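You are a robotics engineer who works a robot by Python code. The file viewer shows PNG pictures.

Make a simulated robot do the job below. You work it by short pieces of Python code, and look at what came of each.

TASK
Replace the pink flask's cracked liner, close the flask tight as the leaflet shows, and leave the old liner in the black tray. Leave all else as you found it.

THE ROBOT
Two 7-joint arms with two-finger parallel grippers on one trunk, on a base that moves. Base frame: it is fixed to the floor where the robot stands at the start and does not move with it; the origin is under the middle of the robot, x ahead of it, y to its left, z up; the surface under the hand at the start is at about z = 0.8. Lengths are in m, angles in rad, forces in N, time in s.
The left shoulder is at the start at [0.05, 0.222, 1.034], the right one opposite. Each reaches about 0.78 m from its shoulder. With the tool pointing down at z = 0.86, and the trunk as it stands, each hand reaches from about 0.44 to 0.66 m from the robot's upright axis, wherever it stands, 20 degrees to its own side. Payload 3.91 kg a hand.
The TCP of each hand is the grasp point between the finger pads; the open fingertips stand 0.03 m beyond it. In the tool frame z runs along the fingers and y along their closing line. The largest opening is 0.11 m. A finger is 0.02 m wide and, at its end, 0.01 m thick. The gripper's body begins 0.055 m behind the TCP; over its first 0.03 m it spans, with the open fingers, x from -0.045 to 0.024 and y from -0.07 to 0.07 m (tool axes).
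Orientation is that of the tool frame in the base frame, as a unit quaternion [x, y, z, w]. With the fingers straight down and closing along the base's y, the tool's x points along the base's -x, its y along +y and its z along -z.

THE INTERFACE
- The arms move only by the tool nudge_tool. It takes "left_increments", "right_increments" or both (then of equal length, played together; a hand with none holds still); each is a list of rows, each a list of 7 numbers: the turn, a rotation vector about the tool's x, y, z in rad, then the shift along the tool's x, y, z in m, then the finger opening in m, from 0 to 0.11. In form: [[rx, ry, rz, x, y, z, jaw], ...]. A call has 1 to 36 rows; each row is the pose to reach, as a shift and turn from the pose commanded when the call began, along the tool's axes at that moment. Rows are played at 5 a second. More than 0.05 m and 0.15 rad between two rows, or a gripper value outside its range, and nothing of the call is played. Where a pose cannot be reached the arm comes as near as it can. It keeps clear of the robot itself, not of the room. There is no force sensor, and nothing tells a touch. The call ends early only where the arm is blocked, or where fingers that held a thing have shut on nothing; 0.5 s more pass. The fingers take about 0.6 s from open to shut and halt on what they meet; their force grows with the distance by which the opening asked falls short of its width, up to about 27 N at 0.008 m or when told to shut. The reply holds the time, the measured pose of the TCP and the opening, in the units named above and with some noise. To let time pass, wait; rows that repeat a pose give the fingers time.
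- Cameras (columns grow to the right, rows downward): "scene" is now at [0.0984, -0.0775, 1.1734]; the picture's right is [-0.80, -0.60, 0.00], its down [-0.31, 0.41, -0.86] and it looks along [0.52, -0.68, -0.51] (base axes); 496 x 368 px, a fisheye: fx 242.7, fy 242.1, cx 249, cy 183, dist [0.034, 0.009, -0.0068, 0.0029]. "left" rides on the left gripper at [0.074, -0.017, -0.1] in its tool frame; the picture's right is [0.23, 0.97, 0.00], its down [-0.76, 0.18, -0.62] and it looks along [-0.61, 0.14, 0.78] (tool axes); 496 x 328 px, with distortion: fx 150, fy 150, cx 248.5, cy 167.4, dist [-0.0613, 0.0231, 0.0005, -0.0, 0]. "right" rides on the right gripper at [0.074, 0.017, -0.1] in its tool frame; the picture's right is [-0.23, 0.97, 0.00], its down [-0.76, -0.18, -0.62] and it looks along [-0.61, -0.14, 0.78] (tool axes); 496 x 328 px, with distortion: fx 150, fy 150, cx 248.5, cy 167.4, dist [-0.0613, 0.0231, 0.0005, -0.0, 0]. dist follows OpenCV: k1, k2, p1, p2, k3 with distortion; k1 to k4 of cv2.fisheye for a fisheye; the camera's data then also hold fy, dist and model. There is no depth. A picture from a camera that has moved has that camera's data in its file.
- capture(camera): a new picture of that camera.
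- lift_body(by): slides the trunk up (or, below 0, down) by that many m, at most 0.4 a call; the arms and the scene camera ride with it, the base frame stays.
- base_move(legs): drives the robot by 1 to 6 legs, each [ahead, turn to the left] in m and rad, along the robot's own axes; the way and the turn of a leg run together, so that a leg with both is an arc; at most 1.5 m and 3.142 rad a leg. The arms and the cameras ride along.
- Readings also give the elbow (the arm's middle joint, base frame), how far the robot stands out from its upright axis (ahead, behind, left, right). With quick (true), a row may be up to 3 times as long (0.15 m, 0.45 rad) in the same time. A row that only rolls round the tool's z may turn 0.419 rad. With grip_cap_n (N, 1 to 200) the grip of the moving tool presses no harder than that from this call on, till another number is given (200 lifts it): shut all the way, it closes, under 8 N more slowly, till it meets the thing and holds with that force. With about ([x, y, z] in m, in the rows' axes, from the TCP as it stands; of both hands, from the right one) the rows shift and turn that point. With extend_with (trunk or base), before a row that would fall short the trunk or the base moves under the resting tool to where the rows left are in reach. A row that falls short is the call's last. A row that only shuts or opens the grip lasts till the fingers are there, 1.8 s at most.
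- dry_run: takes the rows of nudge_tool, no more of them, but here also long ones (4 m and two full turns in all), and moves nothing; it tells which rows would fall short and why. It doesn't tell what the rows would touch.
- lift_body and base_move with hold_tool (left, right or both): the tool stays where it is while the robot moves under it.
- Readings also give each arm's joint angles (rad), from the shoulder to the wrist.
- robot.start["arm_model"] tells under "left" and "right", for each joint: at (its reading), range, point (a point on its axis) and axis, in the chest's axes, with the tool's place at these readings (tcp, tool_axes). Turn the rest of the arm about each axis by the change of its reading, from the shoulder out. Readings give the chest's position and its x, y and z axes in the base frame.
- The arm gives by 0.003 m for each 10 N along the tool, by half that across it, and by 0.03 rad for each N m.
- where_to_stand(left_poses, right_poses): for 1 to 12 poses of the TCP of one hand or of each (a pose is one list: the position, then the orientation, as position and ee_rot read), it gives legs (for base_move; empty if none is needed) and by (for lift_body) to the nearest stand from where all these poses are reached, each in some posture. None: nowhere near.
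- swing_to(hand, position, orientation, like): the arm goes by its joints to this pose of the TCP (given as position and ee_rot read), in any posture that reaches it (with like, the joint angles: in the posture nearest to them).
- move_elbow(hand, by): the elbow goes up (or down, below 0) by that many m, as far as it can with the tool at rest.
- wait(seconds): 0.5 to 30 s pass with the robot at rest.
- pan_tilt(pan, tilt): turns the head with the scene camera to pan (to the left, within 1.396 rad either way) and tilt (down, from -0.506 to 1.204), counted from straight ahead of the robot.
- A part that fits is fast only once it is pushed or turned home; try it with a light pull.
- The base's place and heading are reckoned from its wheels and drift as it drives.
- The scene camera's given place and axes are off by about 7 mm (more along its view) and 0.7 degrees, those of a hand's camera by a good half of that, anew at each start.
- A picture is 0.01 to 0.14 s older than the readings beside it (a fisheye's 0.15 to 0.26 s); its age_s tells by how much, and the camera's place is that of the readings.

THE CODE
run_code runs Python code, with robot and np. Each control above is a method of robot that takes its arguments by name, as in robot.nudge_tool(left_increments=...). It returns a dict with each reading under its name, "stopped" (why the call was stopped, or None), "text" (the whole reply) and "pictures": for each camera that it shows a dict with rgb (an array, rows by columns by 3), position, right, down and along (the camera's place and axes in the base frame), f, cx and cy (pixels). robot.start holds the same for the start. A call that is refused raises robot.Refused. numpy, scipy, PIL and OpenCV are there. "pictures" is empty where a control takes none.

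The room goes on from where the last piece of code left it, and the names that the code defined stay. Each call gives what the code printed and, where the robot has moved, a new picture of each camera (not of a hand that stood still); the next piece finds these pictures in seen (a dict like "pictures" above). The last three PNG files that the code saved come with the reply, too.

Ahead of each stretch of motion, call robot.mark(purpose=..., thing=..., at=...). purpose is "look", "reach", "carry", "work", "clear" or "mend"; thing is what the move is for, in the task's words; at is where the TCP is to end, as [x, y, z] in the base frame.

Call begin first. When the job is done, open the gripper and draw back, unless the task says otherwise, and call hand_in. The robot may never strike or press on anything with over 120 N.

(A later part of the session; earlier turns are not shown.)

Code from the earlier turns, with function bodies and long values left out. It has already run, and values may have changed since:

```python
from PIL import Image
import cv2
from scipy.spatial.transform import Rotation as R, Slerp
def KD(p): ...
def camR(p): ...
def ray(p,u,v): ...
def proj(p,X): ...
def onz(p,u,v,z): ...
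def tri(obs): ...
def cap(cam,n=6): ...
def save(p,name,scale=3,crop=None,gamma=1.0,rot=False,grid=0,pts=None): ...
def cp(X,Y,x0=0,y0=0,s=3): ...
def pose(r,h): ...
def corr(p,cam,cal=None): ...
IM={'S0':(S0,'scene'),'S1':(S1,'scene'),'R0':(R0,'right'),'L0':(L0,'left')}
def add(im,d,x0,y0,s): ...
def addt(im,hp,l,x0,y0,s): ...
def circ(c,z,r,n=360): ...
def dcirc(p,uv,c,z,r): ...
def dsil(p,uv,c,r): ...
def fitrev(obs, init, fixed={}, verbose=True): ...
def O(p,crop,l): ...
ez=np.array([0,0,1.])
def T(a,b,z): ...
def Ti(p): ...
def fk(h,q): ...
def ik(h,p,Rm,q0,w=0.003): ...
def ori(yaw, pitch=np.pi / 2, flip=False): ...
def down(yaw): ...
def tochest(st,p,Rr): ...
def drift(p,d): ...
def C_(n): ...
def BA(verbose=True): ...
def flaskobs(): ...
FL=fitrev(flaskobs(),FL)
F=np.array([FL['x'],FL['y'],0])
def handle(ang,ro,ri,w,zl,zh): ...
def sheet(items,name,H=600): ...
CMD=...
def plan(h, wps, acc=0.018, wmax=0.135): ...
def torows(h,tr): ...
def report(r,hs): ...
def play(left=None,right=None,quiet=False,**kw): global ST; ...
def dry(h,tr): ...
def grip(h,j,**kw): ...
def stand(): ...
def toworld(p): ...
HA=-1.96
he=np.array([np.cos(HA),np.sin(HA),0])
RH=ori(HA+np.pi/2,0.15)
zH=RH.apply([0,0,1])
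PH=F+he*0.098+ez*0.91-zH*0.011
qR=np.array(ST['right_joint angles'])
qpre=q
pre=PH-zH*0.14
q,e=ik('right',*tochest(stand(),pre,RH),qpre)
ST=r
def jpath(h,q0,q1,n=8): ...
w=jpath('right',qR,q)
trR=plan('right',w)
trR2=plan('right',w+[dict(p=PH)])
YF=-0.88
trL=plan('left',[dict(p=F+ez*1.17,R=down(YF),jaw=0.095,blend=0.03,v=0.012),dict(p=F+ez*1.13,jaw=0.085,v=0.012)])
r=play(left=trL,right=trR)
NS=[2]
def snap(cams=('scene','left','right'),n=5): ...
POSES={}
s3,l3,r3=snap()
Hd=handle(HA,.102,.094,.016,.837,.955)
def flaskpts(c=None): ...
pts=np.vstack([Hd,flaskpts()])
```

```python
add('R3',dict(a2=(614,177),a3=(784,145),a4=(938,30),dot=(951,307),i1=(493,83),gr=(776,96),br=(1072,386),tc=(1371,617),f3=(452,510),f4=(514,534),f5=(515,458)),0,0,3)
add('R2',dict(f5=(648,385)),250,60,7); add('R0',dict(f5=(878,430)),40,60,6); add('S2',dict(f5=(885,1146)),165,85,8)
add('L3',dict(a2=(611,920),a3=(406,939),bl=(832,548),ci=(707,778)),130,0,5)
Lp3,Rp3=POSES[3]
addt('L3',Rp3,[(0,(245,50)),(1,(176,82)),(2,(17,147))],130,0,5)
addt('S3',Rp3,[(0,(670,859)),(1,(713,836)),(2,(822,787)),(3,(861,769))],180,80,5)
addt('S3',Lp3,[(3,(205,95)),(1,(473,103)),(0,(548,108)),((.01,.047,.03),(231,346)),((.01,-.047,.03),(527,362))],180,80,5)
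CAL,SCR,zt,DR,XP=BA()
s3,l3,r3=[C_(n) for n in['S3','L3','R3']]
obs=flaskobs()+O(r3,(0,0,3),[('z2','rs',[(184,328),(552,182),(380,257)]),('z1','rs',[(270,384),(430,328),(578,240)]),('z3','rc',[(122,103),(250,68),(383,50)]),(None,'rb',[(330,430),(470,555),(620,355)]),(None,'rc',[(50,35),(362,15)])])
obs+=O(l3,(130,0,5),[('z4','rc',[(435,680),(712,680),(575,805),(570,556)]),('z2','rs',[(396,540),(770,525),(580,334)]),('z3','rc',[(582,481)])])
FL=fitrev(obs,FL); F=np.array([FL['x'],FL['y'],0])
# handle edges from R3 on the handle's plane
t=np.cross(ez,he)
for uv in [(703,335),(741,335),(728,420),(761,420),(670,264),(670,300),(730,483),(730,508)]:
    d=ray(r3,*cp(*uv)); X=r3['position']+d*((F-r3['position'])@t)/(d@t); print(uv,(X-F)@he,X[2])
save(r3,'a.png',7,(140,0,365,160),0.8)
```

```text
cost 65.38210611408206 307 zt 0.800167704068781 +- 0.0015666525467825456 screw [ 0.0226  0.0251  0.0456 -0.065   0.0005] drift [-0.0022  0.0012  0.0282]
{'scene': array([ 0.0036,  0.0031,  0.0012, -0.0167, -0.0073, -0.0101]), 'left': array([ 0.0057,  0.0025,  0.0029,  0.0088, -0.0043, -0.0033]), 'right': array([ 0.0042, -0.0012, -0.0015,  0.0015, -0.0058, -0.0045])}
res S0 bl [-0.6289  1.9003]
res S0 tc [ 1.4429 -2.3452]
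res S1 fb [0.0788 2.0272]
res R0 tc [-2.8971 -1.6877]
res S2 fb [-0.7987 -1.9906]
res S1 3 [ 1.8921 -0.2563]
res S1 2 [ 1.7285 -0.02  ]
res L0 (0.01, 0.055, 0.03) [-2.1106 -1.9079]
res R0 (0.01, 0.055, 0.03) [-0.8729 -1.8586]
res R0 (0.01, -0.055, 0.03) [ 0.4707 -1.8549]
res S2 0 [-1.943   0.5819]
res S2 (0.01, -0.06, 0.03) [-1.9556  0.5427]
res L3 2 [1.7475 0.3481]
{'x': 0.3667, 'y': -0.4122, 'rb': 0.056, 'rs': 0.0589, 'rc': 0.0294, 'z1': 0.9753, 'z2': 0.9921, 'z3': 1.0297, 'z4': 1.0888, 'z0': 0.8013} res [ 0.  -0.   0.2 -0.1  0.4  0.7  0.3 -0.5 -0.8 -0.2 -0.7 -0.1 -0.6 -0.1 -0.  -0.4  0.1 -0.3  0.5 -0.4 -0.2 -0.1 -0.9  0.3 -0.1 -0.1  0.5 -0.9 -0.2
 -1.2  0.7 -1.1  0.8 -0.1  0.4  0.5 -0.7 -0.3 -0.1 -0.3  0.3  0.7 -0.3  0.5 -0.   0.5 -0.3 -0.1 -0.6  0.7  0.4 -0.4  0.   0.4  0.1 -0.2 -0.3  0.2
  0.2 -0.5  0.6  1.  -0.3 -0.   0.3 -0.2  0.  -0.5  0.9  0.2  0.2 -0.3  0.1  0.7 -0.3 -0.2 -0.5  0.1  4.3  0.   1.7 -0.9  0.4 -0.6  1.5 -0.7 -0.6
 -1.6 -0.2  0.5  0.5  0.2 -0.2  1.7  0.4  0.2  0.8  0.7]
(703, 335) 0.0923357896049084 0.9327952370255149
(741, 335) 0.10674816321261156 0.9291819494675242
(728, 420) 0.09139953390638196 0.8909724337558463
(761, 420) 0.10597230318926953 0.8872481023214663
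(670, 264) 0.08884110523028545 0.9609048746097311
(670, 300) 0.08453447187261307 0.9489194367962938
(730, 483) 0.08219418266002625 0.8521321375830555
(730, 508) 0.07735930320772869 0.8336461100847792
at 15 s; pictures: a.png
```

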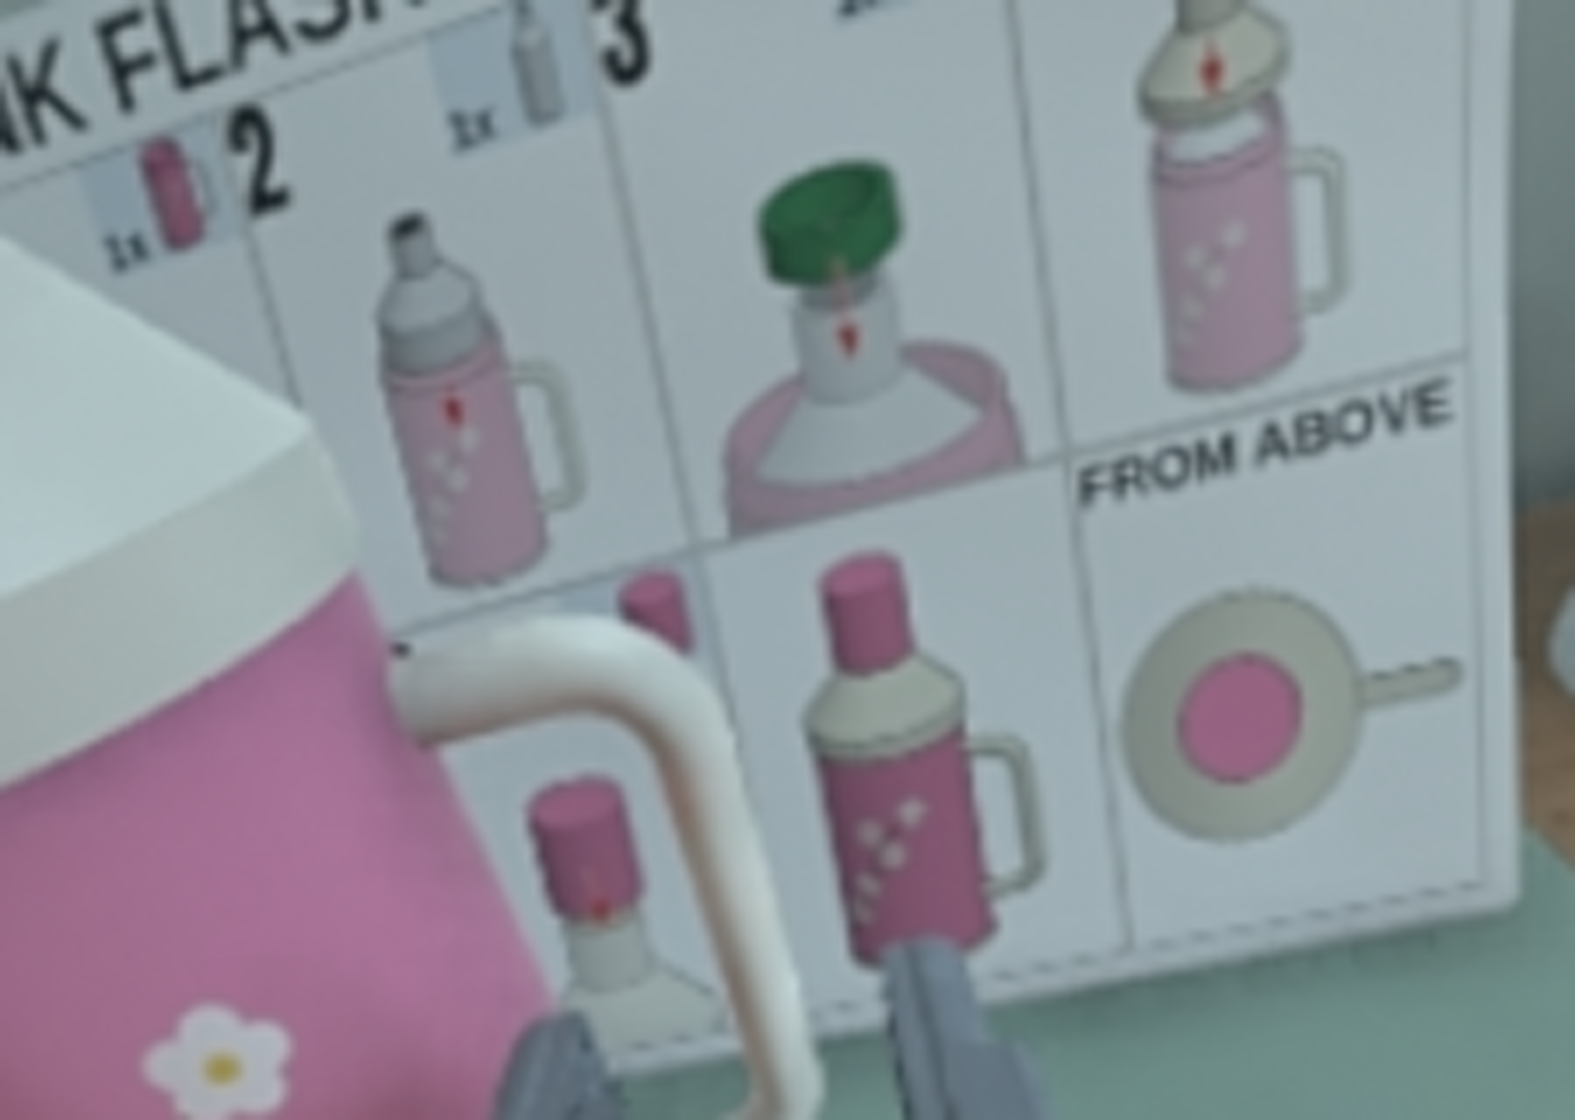

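```python
for h in('left','right'): CMD[h][0]=np.array(ST[h+'_position'])
PH=F+he*0.099+ez*0.91-zH*0.010
robot.mark(purpose='reach',thing="pink flask's handle and cup",at=PH.tolist())
trR=plan('right',[dict(p=PH,jaw=0.034,v=0.02)])
trL=plan('left',[dict(p=F+ez*1.078,jaw=0.08,v=0.02)])
play(left=trL,right=trR)
grip('right',0.0)
s4,l4,r4=snap()
pts=flaskpts()
save(r4,'a.png',3,None,0.8,grid=20,pts=proj(r4,pts))
save(l4,'b.png',5,(130,0,400,220),0.8,grid=20,pts=proj(l4,pts))
save(s4,'c.png',5,(180,80,400,320),0.8,grid=20,pts=proj(s4,pts))
```

```text
["left joints allow a turn about the tool's z of: [1.047, -5.411]", "right joints allow a turn about the tool's z of: [2.443, -2.269]"]
left t 16.7 pos [ 0.3668 -0.4139  1.0784] err mm [ 0.1 -1.7  0.4] rot err [ 0.001  0.002 -0.003] w 0.0806 q [1.707, 0.279, -1.571, 1.511, -1.44, 1.614, -1.908] chest z 1.2131
right t 16.7 pos [ 0.3174 -0.4984  0.9112] err mm [-2.6  1.6 -0.3] rot err [ 0.    -0.003 -0.   ] w 0.0341 q [0.07, 0.405, -0.604, 1.827, -0.262, -0.271, -2.498] chest z 1.2131
["right joints allow a turn about the tool's z of: [2.443, -2.269]"]
right t 17.7 pos [ 0.3174 -0.4982  0.9112] err mm [-2.6  1.8 -0.3] rot err [ 0.002 -0.003  0.001] w 0.0134 q [0.07, 0.407, -0.604, 1.827, -0.262, -0.271, -2.498] chest z 1.2131
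snap 4
at 18 s; pictures: scene, right, left, a.png, b.png, c.png
```

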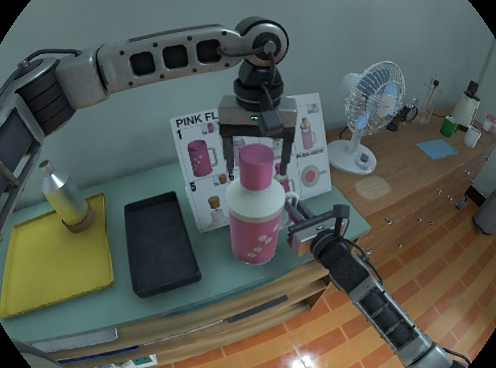

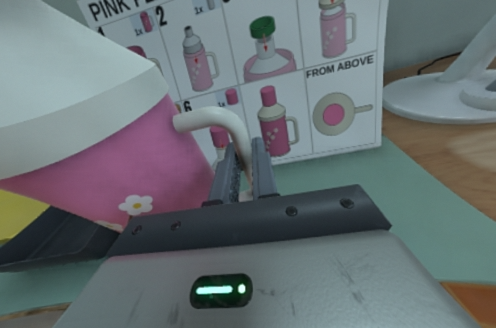

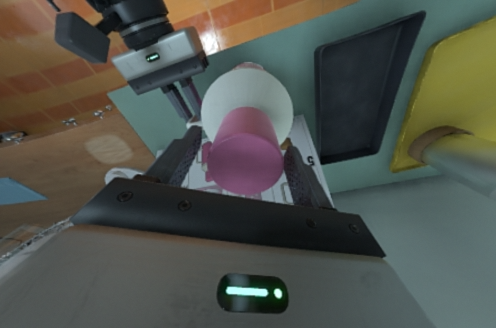

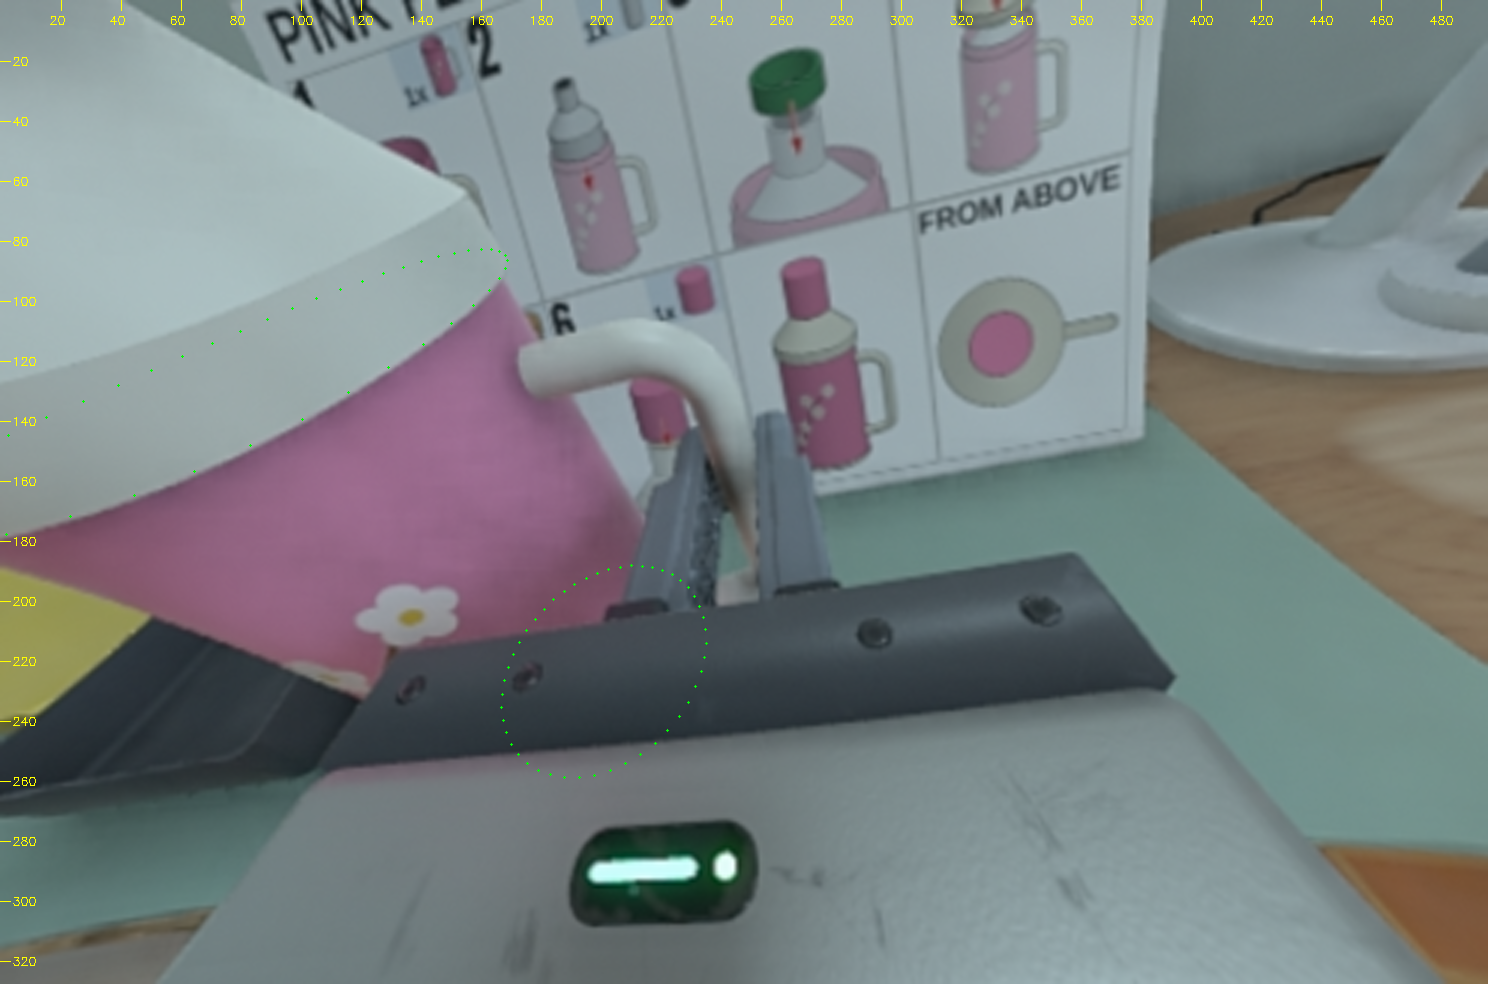

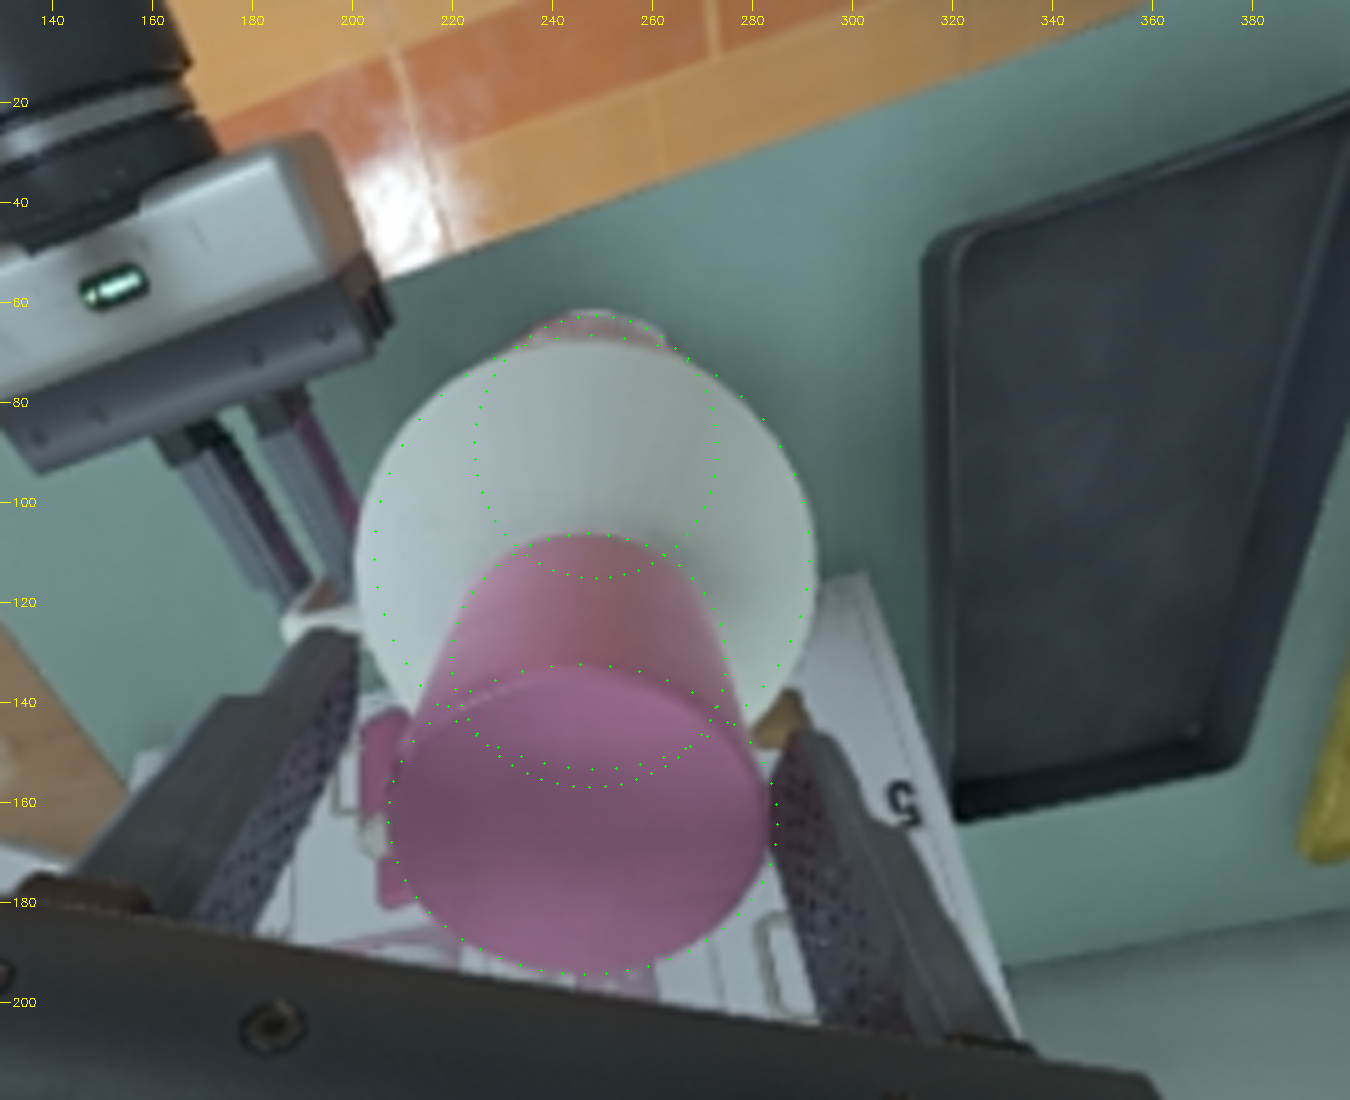

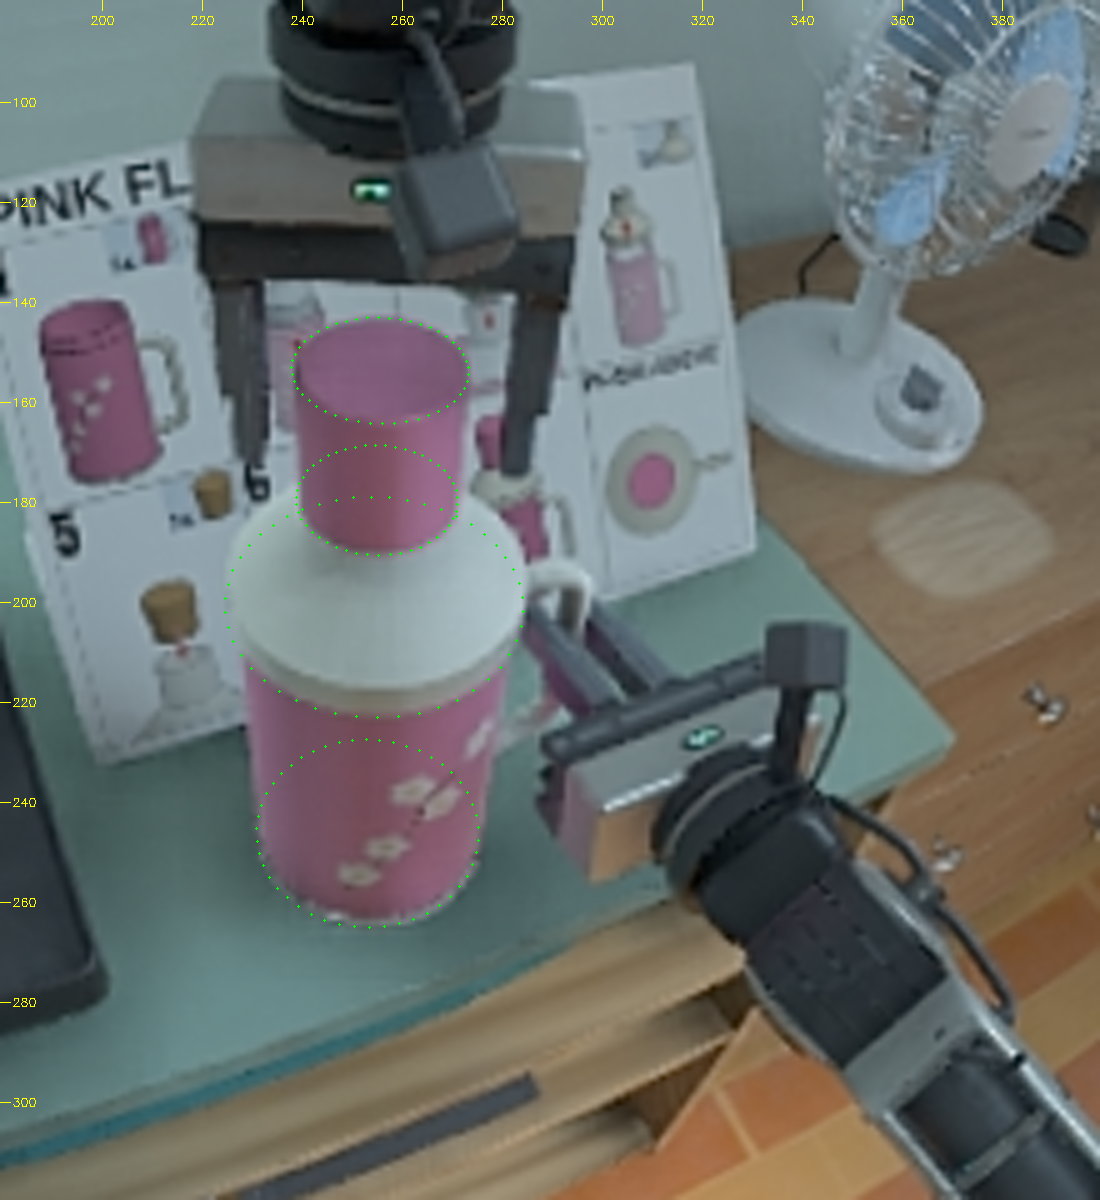

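```python
robot.mark(purpose='work',thing="flask's cup",at=(F+ez*1.086).tolist())
grip('left',0.0)
s5,l5,r5=snap(); CUP0=(CMD['left'][0].copy(),pose(ST,'left'))
play(left=plan('left',[dict(p=F+ez*1.086,v=0.004)])); report(ST,['right'])
s6,l6,r6=snap()
sheet([(s5,(215,130,310,270),None),(s6,(215,130,310,270),None)],'a.png',900)
sheet([(l5,(170,50,320,210),None),(l6,(170,50,320,210),None)],'b.png',700)
sheet([(r5,(0,0,300,240),None),(r6,(0,0,300,240),None)],'c.png',600)
```

```text
["left joints allow a turn about the tool's z of: [1.047, -5.411]"]
left t 18.8 pos [ 0.3669 -0.414   1.0786] err mm [ 0.2 -1.8  0.6] rot err [ 0.004 -0.002 -0.003] w 0.0575 q [1.709, 0.278, -1.571, 1.508, -1.44, 1.618, -1.908] chest z 1.2131
snap 5
["left joints allow a turn about the tool's z of: [1.047, -5.411]"]
left t 19.7 pos [ 0.3665 -0.4141  1.0811] err mm [-0.2 -1.9 -4.9] rot err [ 0.001 -0.003  0.   ] w 0.0575 q [1.714, 0.278, -1.569, 1.513, -1.438, 1.623, -1.902] chest z 1.213
right t 19.7 pos [ 0.3182 -0.4976  0.9133] err mm [-1.8  2.4  1.8] rot err [ 0.005 -0.01  -0.001] w 0.0134 q [0.07, 0.407, -0.604, 1.833, -0.258, -0.271, -2.496] chest z 1.213
snap 6
at 20 s; pictures: scene, left, a.png, b.png, c.png
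```

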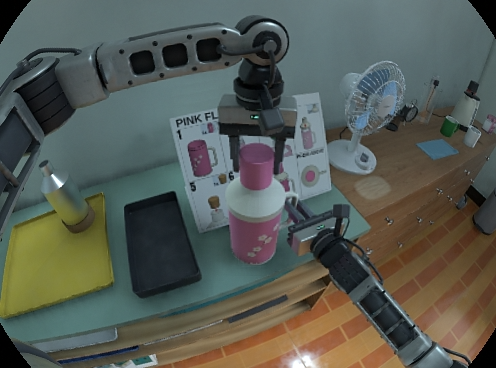

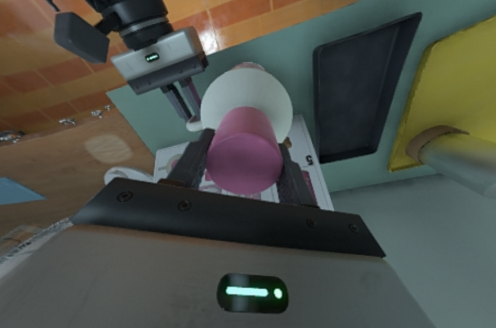

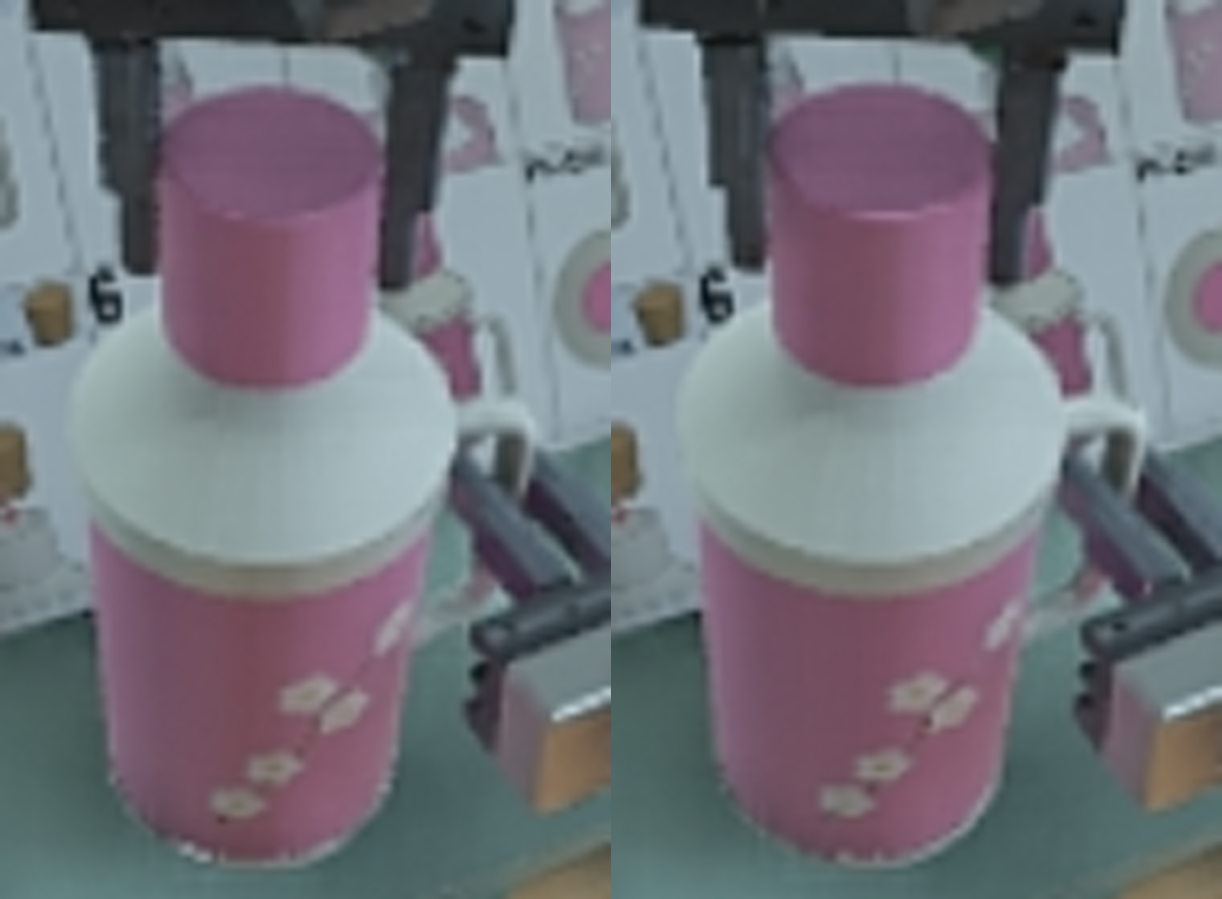

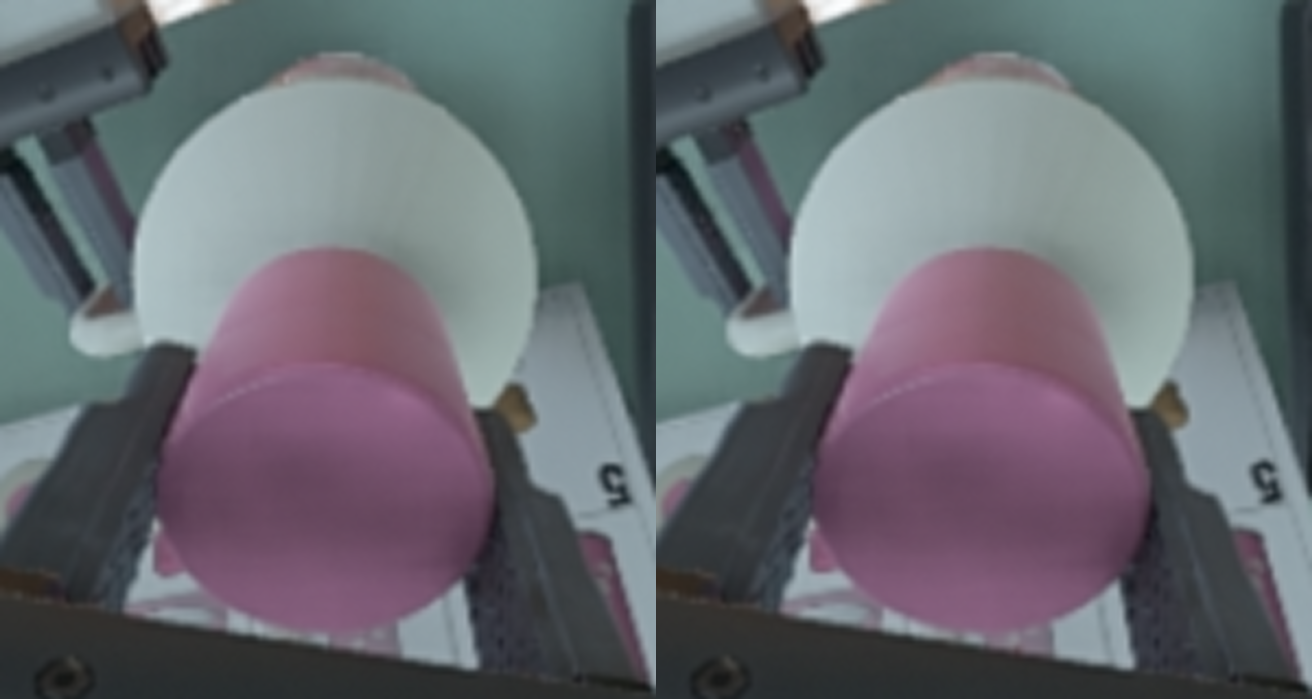

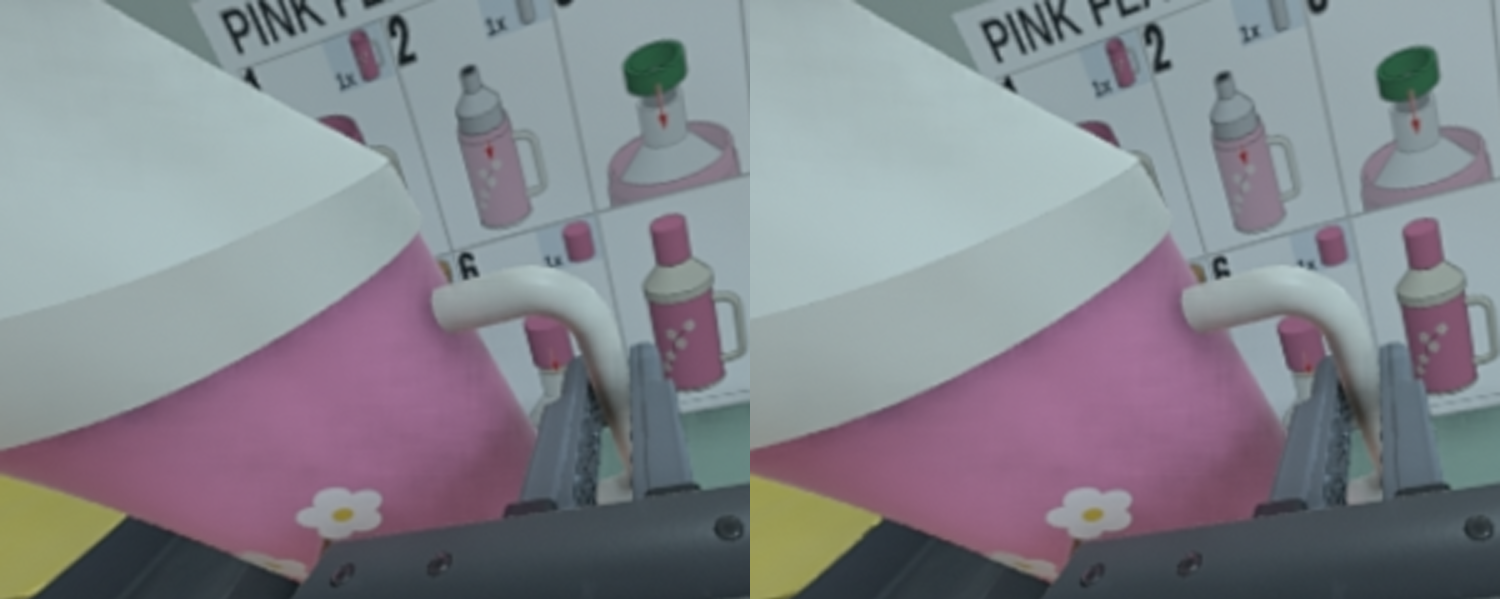

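```python
robot.mark(purpose='work',thing="flask's cup",at=(F+ez*1.081).tolist())
play(left=plan('left',[dict(p=F+ez*1.081,R=down(YF+0.5))],wmax=0.1)); report(ST,['right'])
s7,l7,r7=snap()
def cmp(A,B):
    sheet([(A[0],(205,120,310,270),None),(B[0],(205,120,310,270),None)],'a.png',900)
    sheet([(A[1],(170,50,320,210),None),(B[1],(170,50,320,210),None)],'b.png',600)
    sheet([(A[2],(0,0,300,240),None),(B[2],(0,0,300,240),None)],'c.png',500)
cmp((s5,l5,r5),(s7,l7,r7))
```

```text
["left joints allow a turn about the tool's z of: [1.571, -4.887]"]
left t 21.6 pos [ 0.3662 -0.4144  1.0807] err mm [-0.5 -2.2 -0.3] rot err [ 0.01   0.008 -0.004] w 0.0575 q [1.719, 0.274, -1.58, 1.499, -1.419, 1.616, -1.415] chest z 1.2131
right t 21.6 pos [ 0.3167 -0.4986  0.9122] err mm [-3.3  1.4  0.7] rot err [ 0.006 -0.004 -0.001] w 0.0134 q [0.073, 0.408, -0.607, 1.829, -0.255, -0.276, -2.496] chest z 1.2131
snap 7
at 22 s; pictures: scene, left, a.png, b.png, c.png
```

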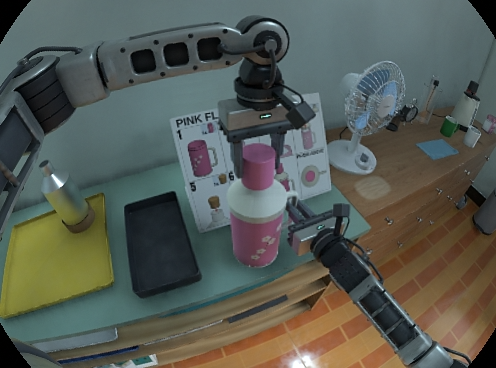

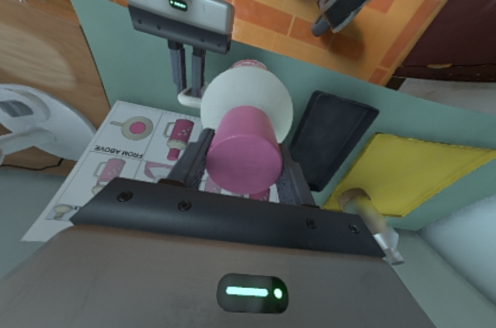

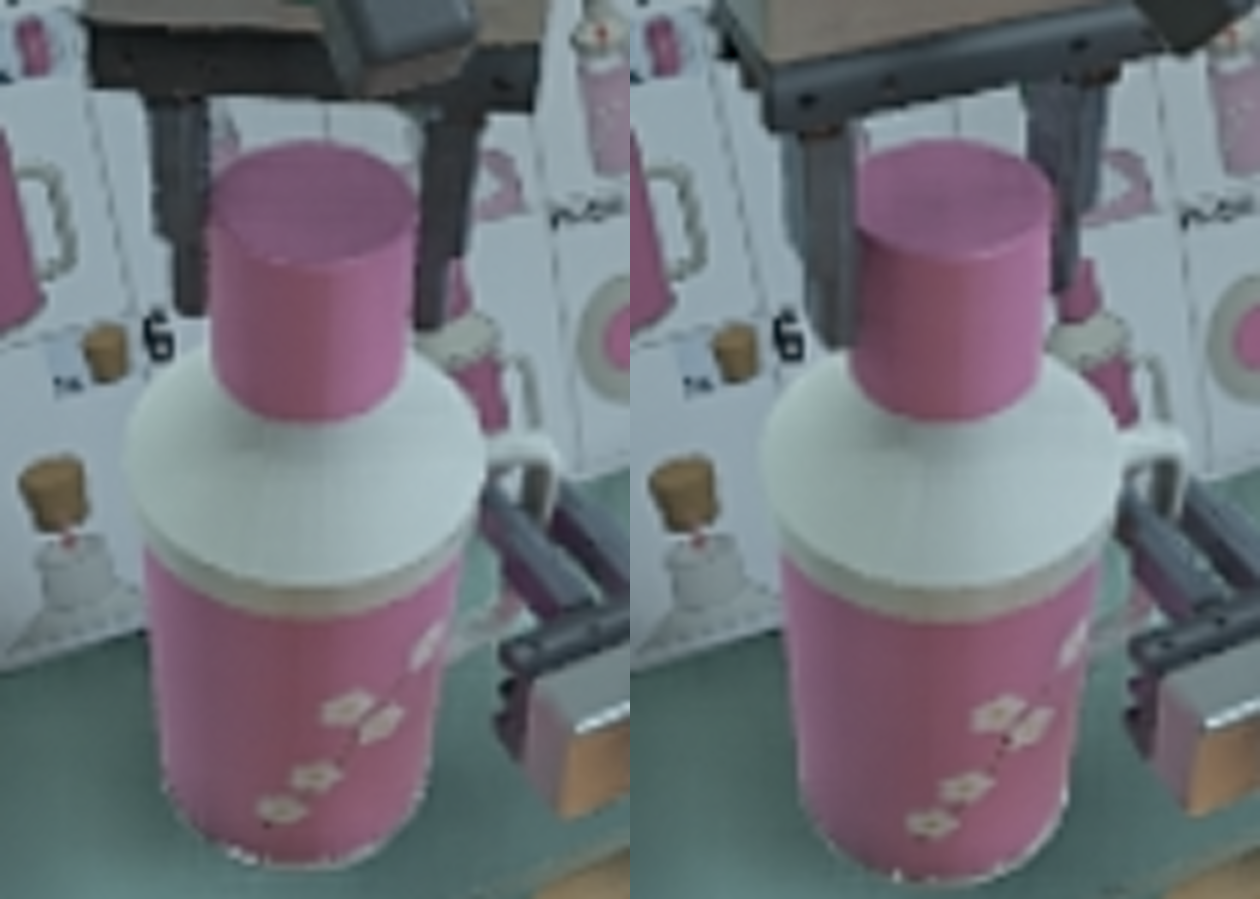

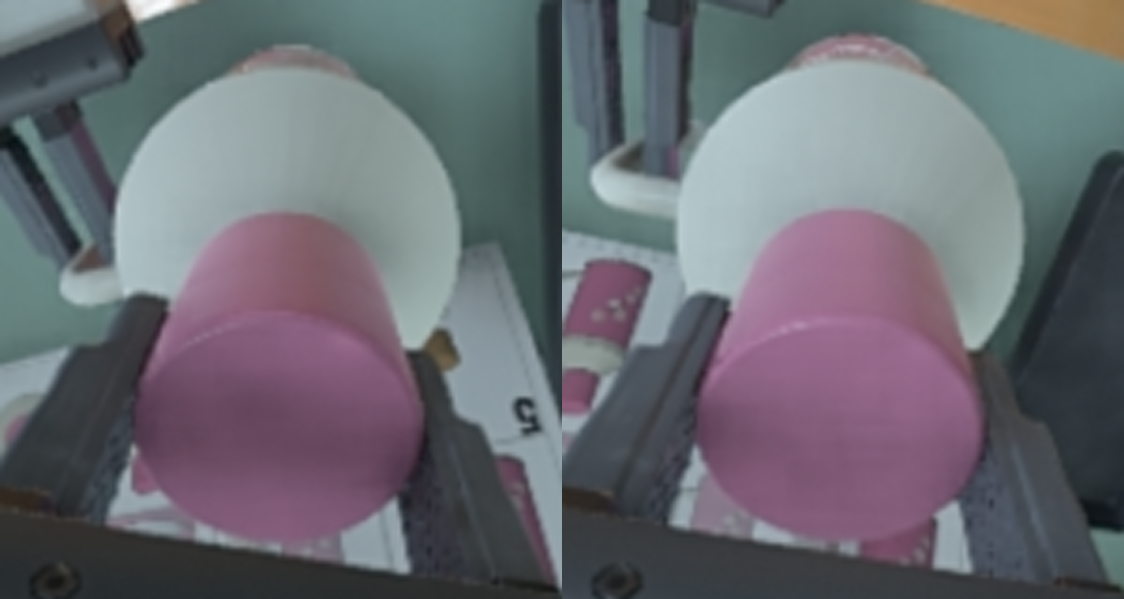

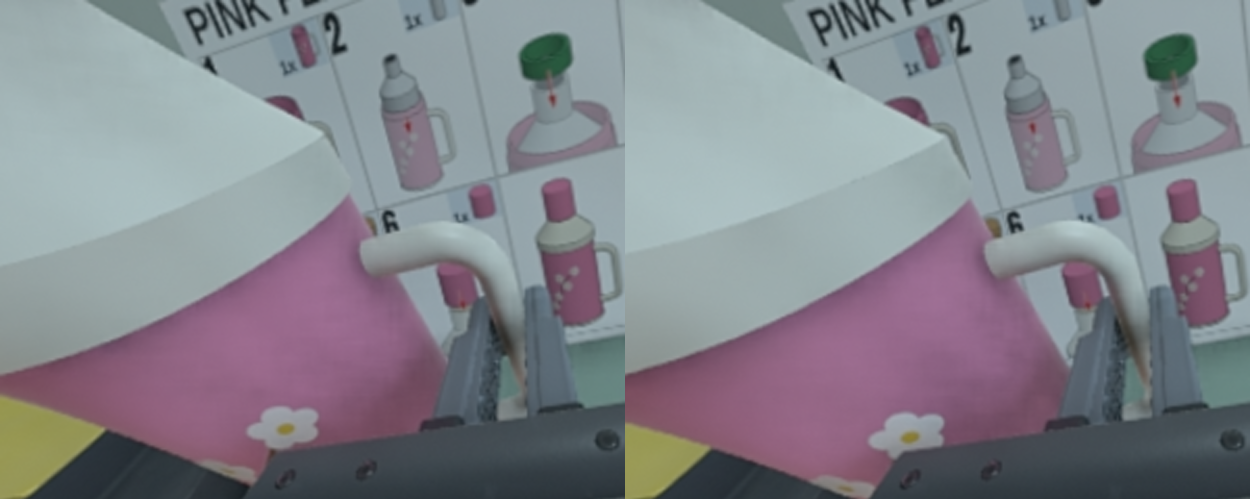

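```python
def hp(p,crop,s,g=12,sig=6):
    a=p['rgb'].mean(2).astype(np.float32); b=cv2.GaussianBlur(a,(0,0),1.0)-cv2.medianBlur(cv2.GaussianBlur(a,(0,0),sig),5)
    b=b[crop[1]:crop[3],crop[0]:crop[2]]
    return np.clip(cv2.resize(128+g*b,None,fx=s,fy=s,interpolation=cv2.INTER_CUBIC),0,255).astype(np.uint8)
def avg(*ps):
    p=dict(ps[0]);p['rgb']=np.mean([q['rgb'] for q in ps],0);return p
r7b=corr(cap('right',20),'right'); l7b=corr(cap('left',20),'left')
Image.fromarray(np.hstack([hp(avg(r4,r5,r6),(0,0,230,240),3,40),hp(r7b,(0,0,230,240),3,40)])).save('a.png')
Image.fromarray(np.hstack([hp(avg(l5,l6),(190,50,310,200),6,25,3),hp(l7b,(190,50,310,200),6,25,3)])).save('b.png')
save(r7,'c.png',5,(0,0,280,250),0.8,grid=20)
```

```text
at 22 s; pictures: a.png, b.png, c.png
```

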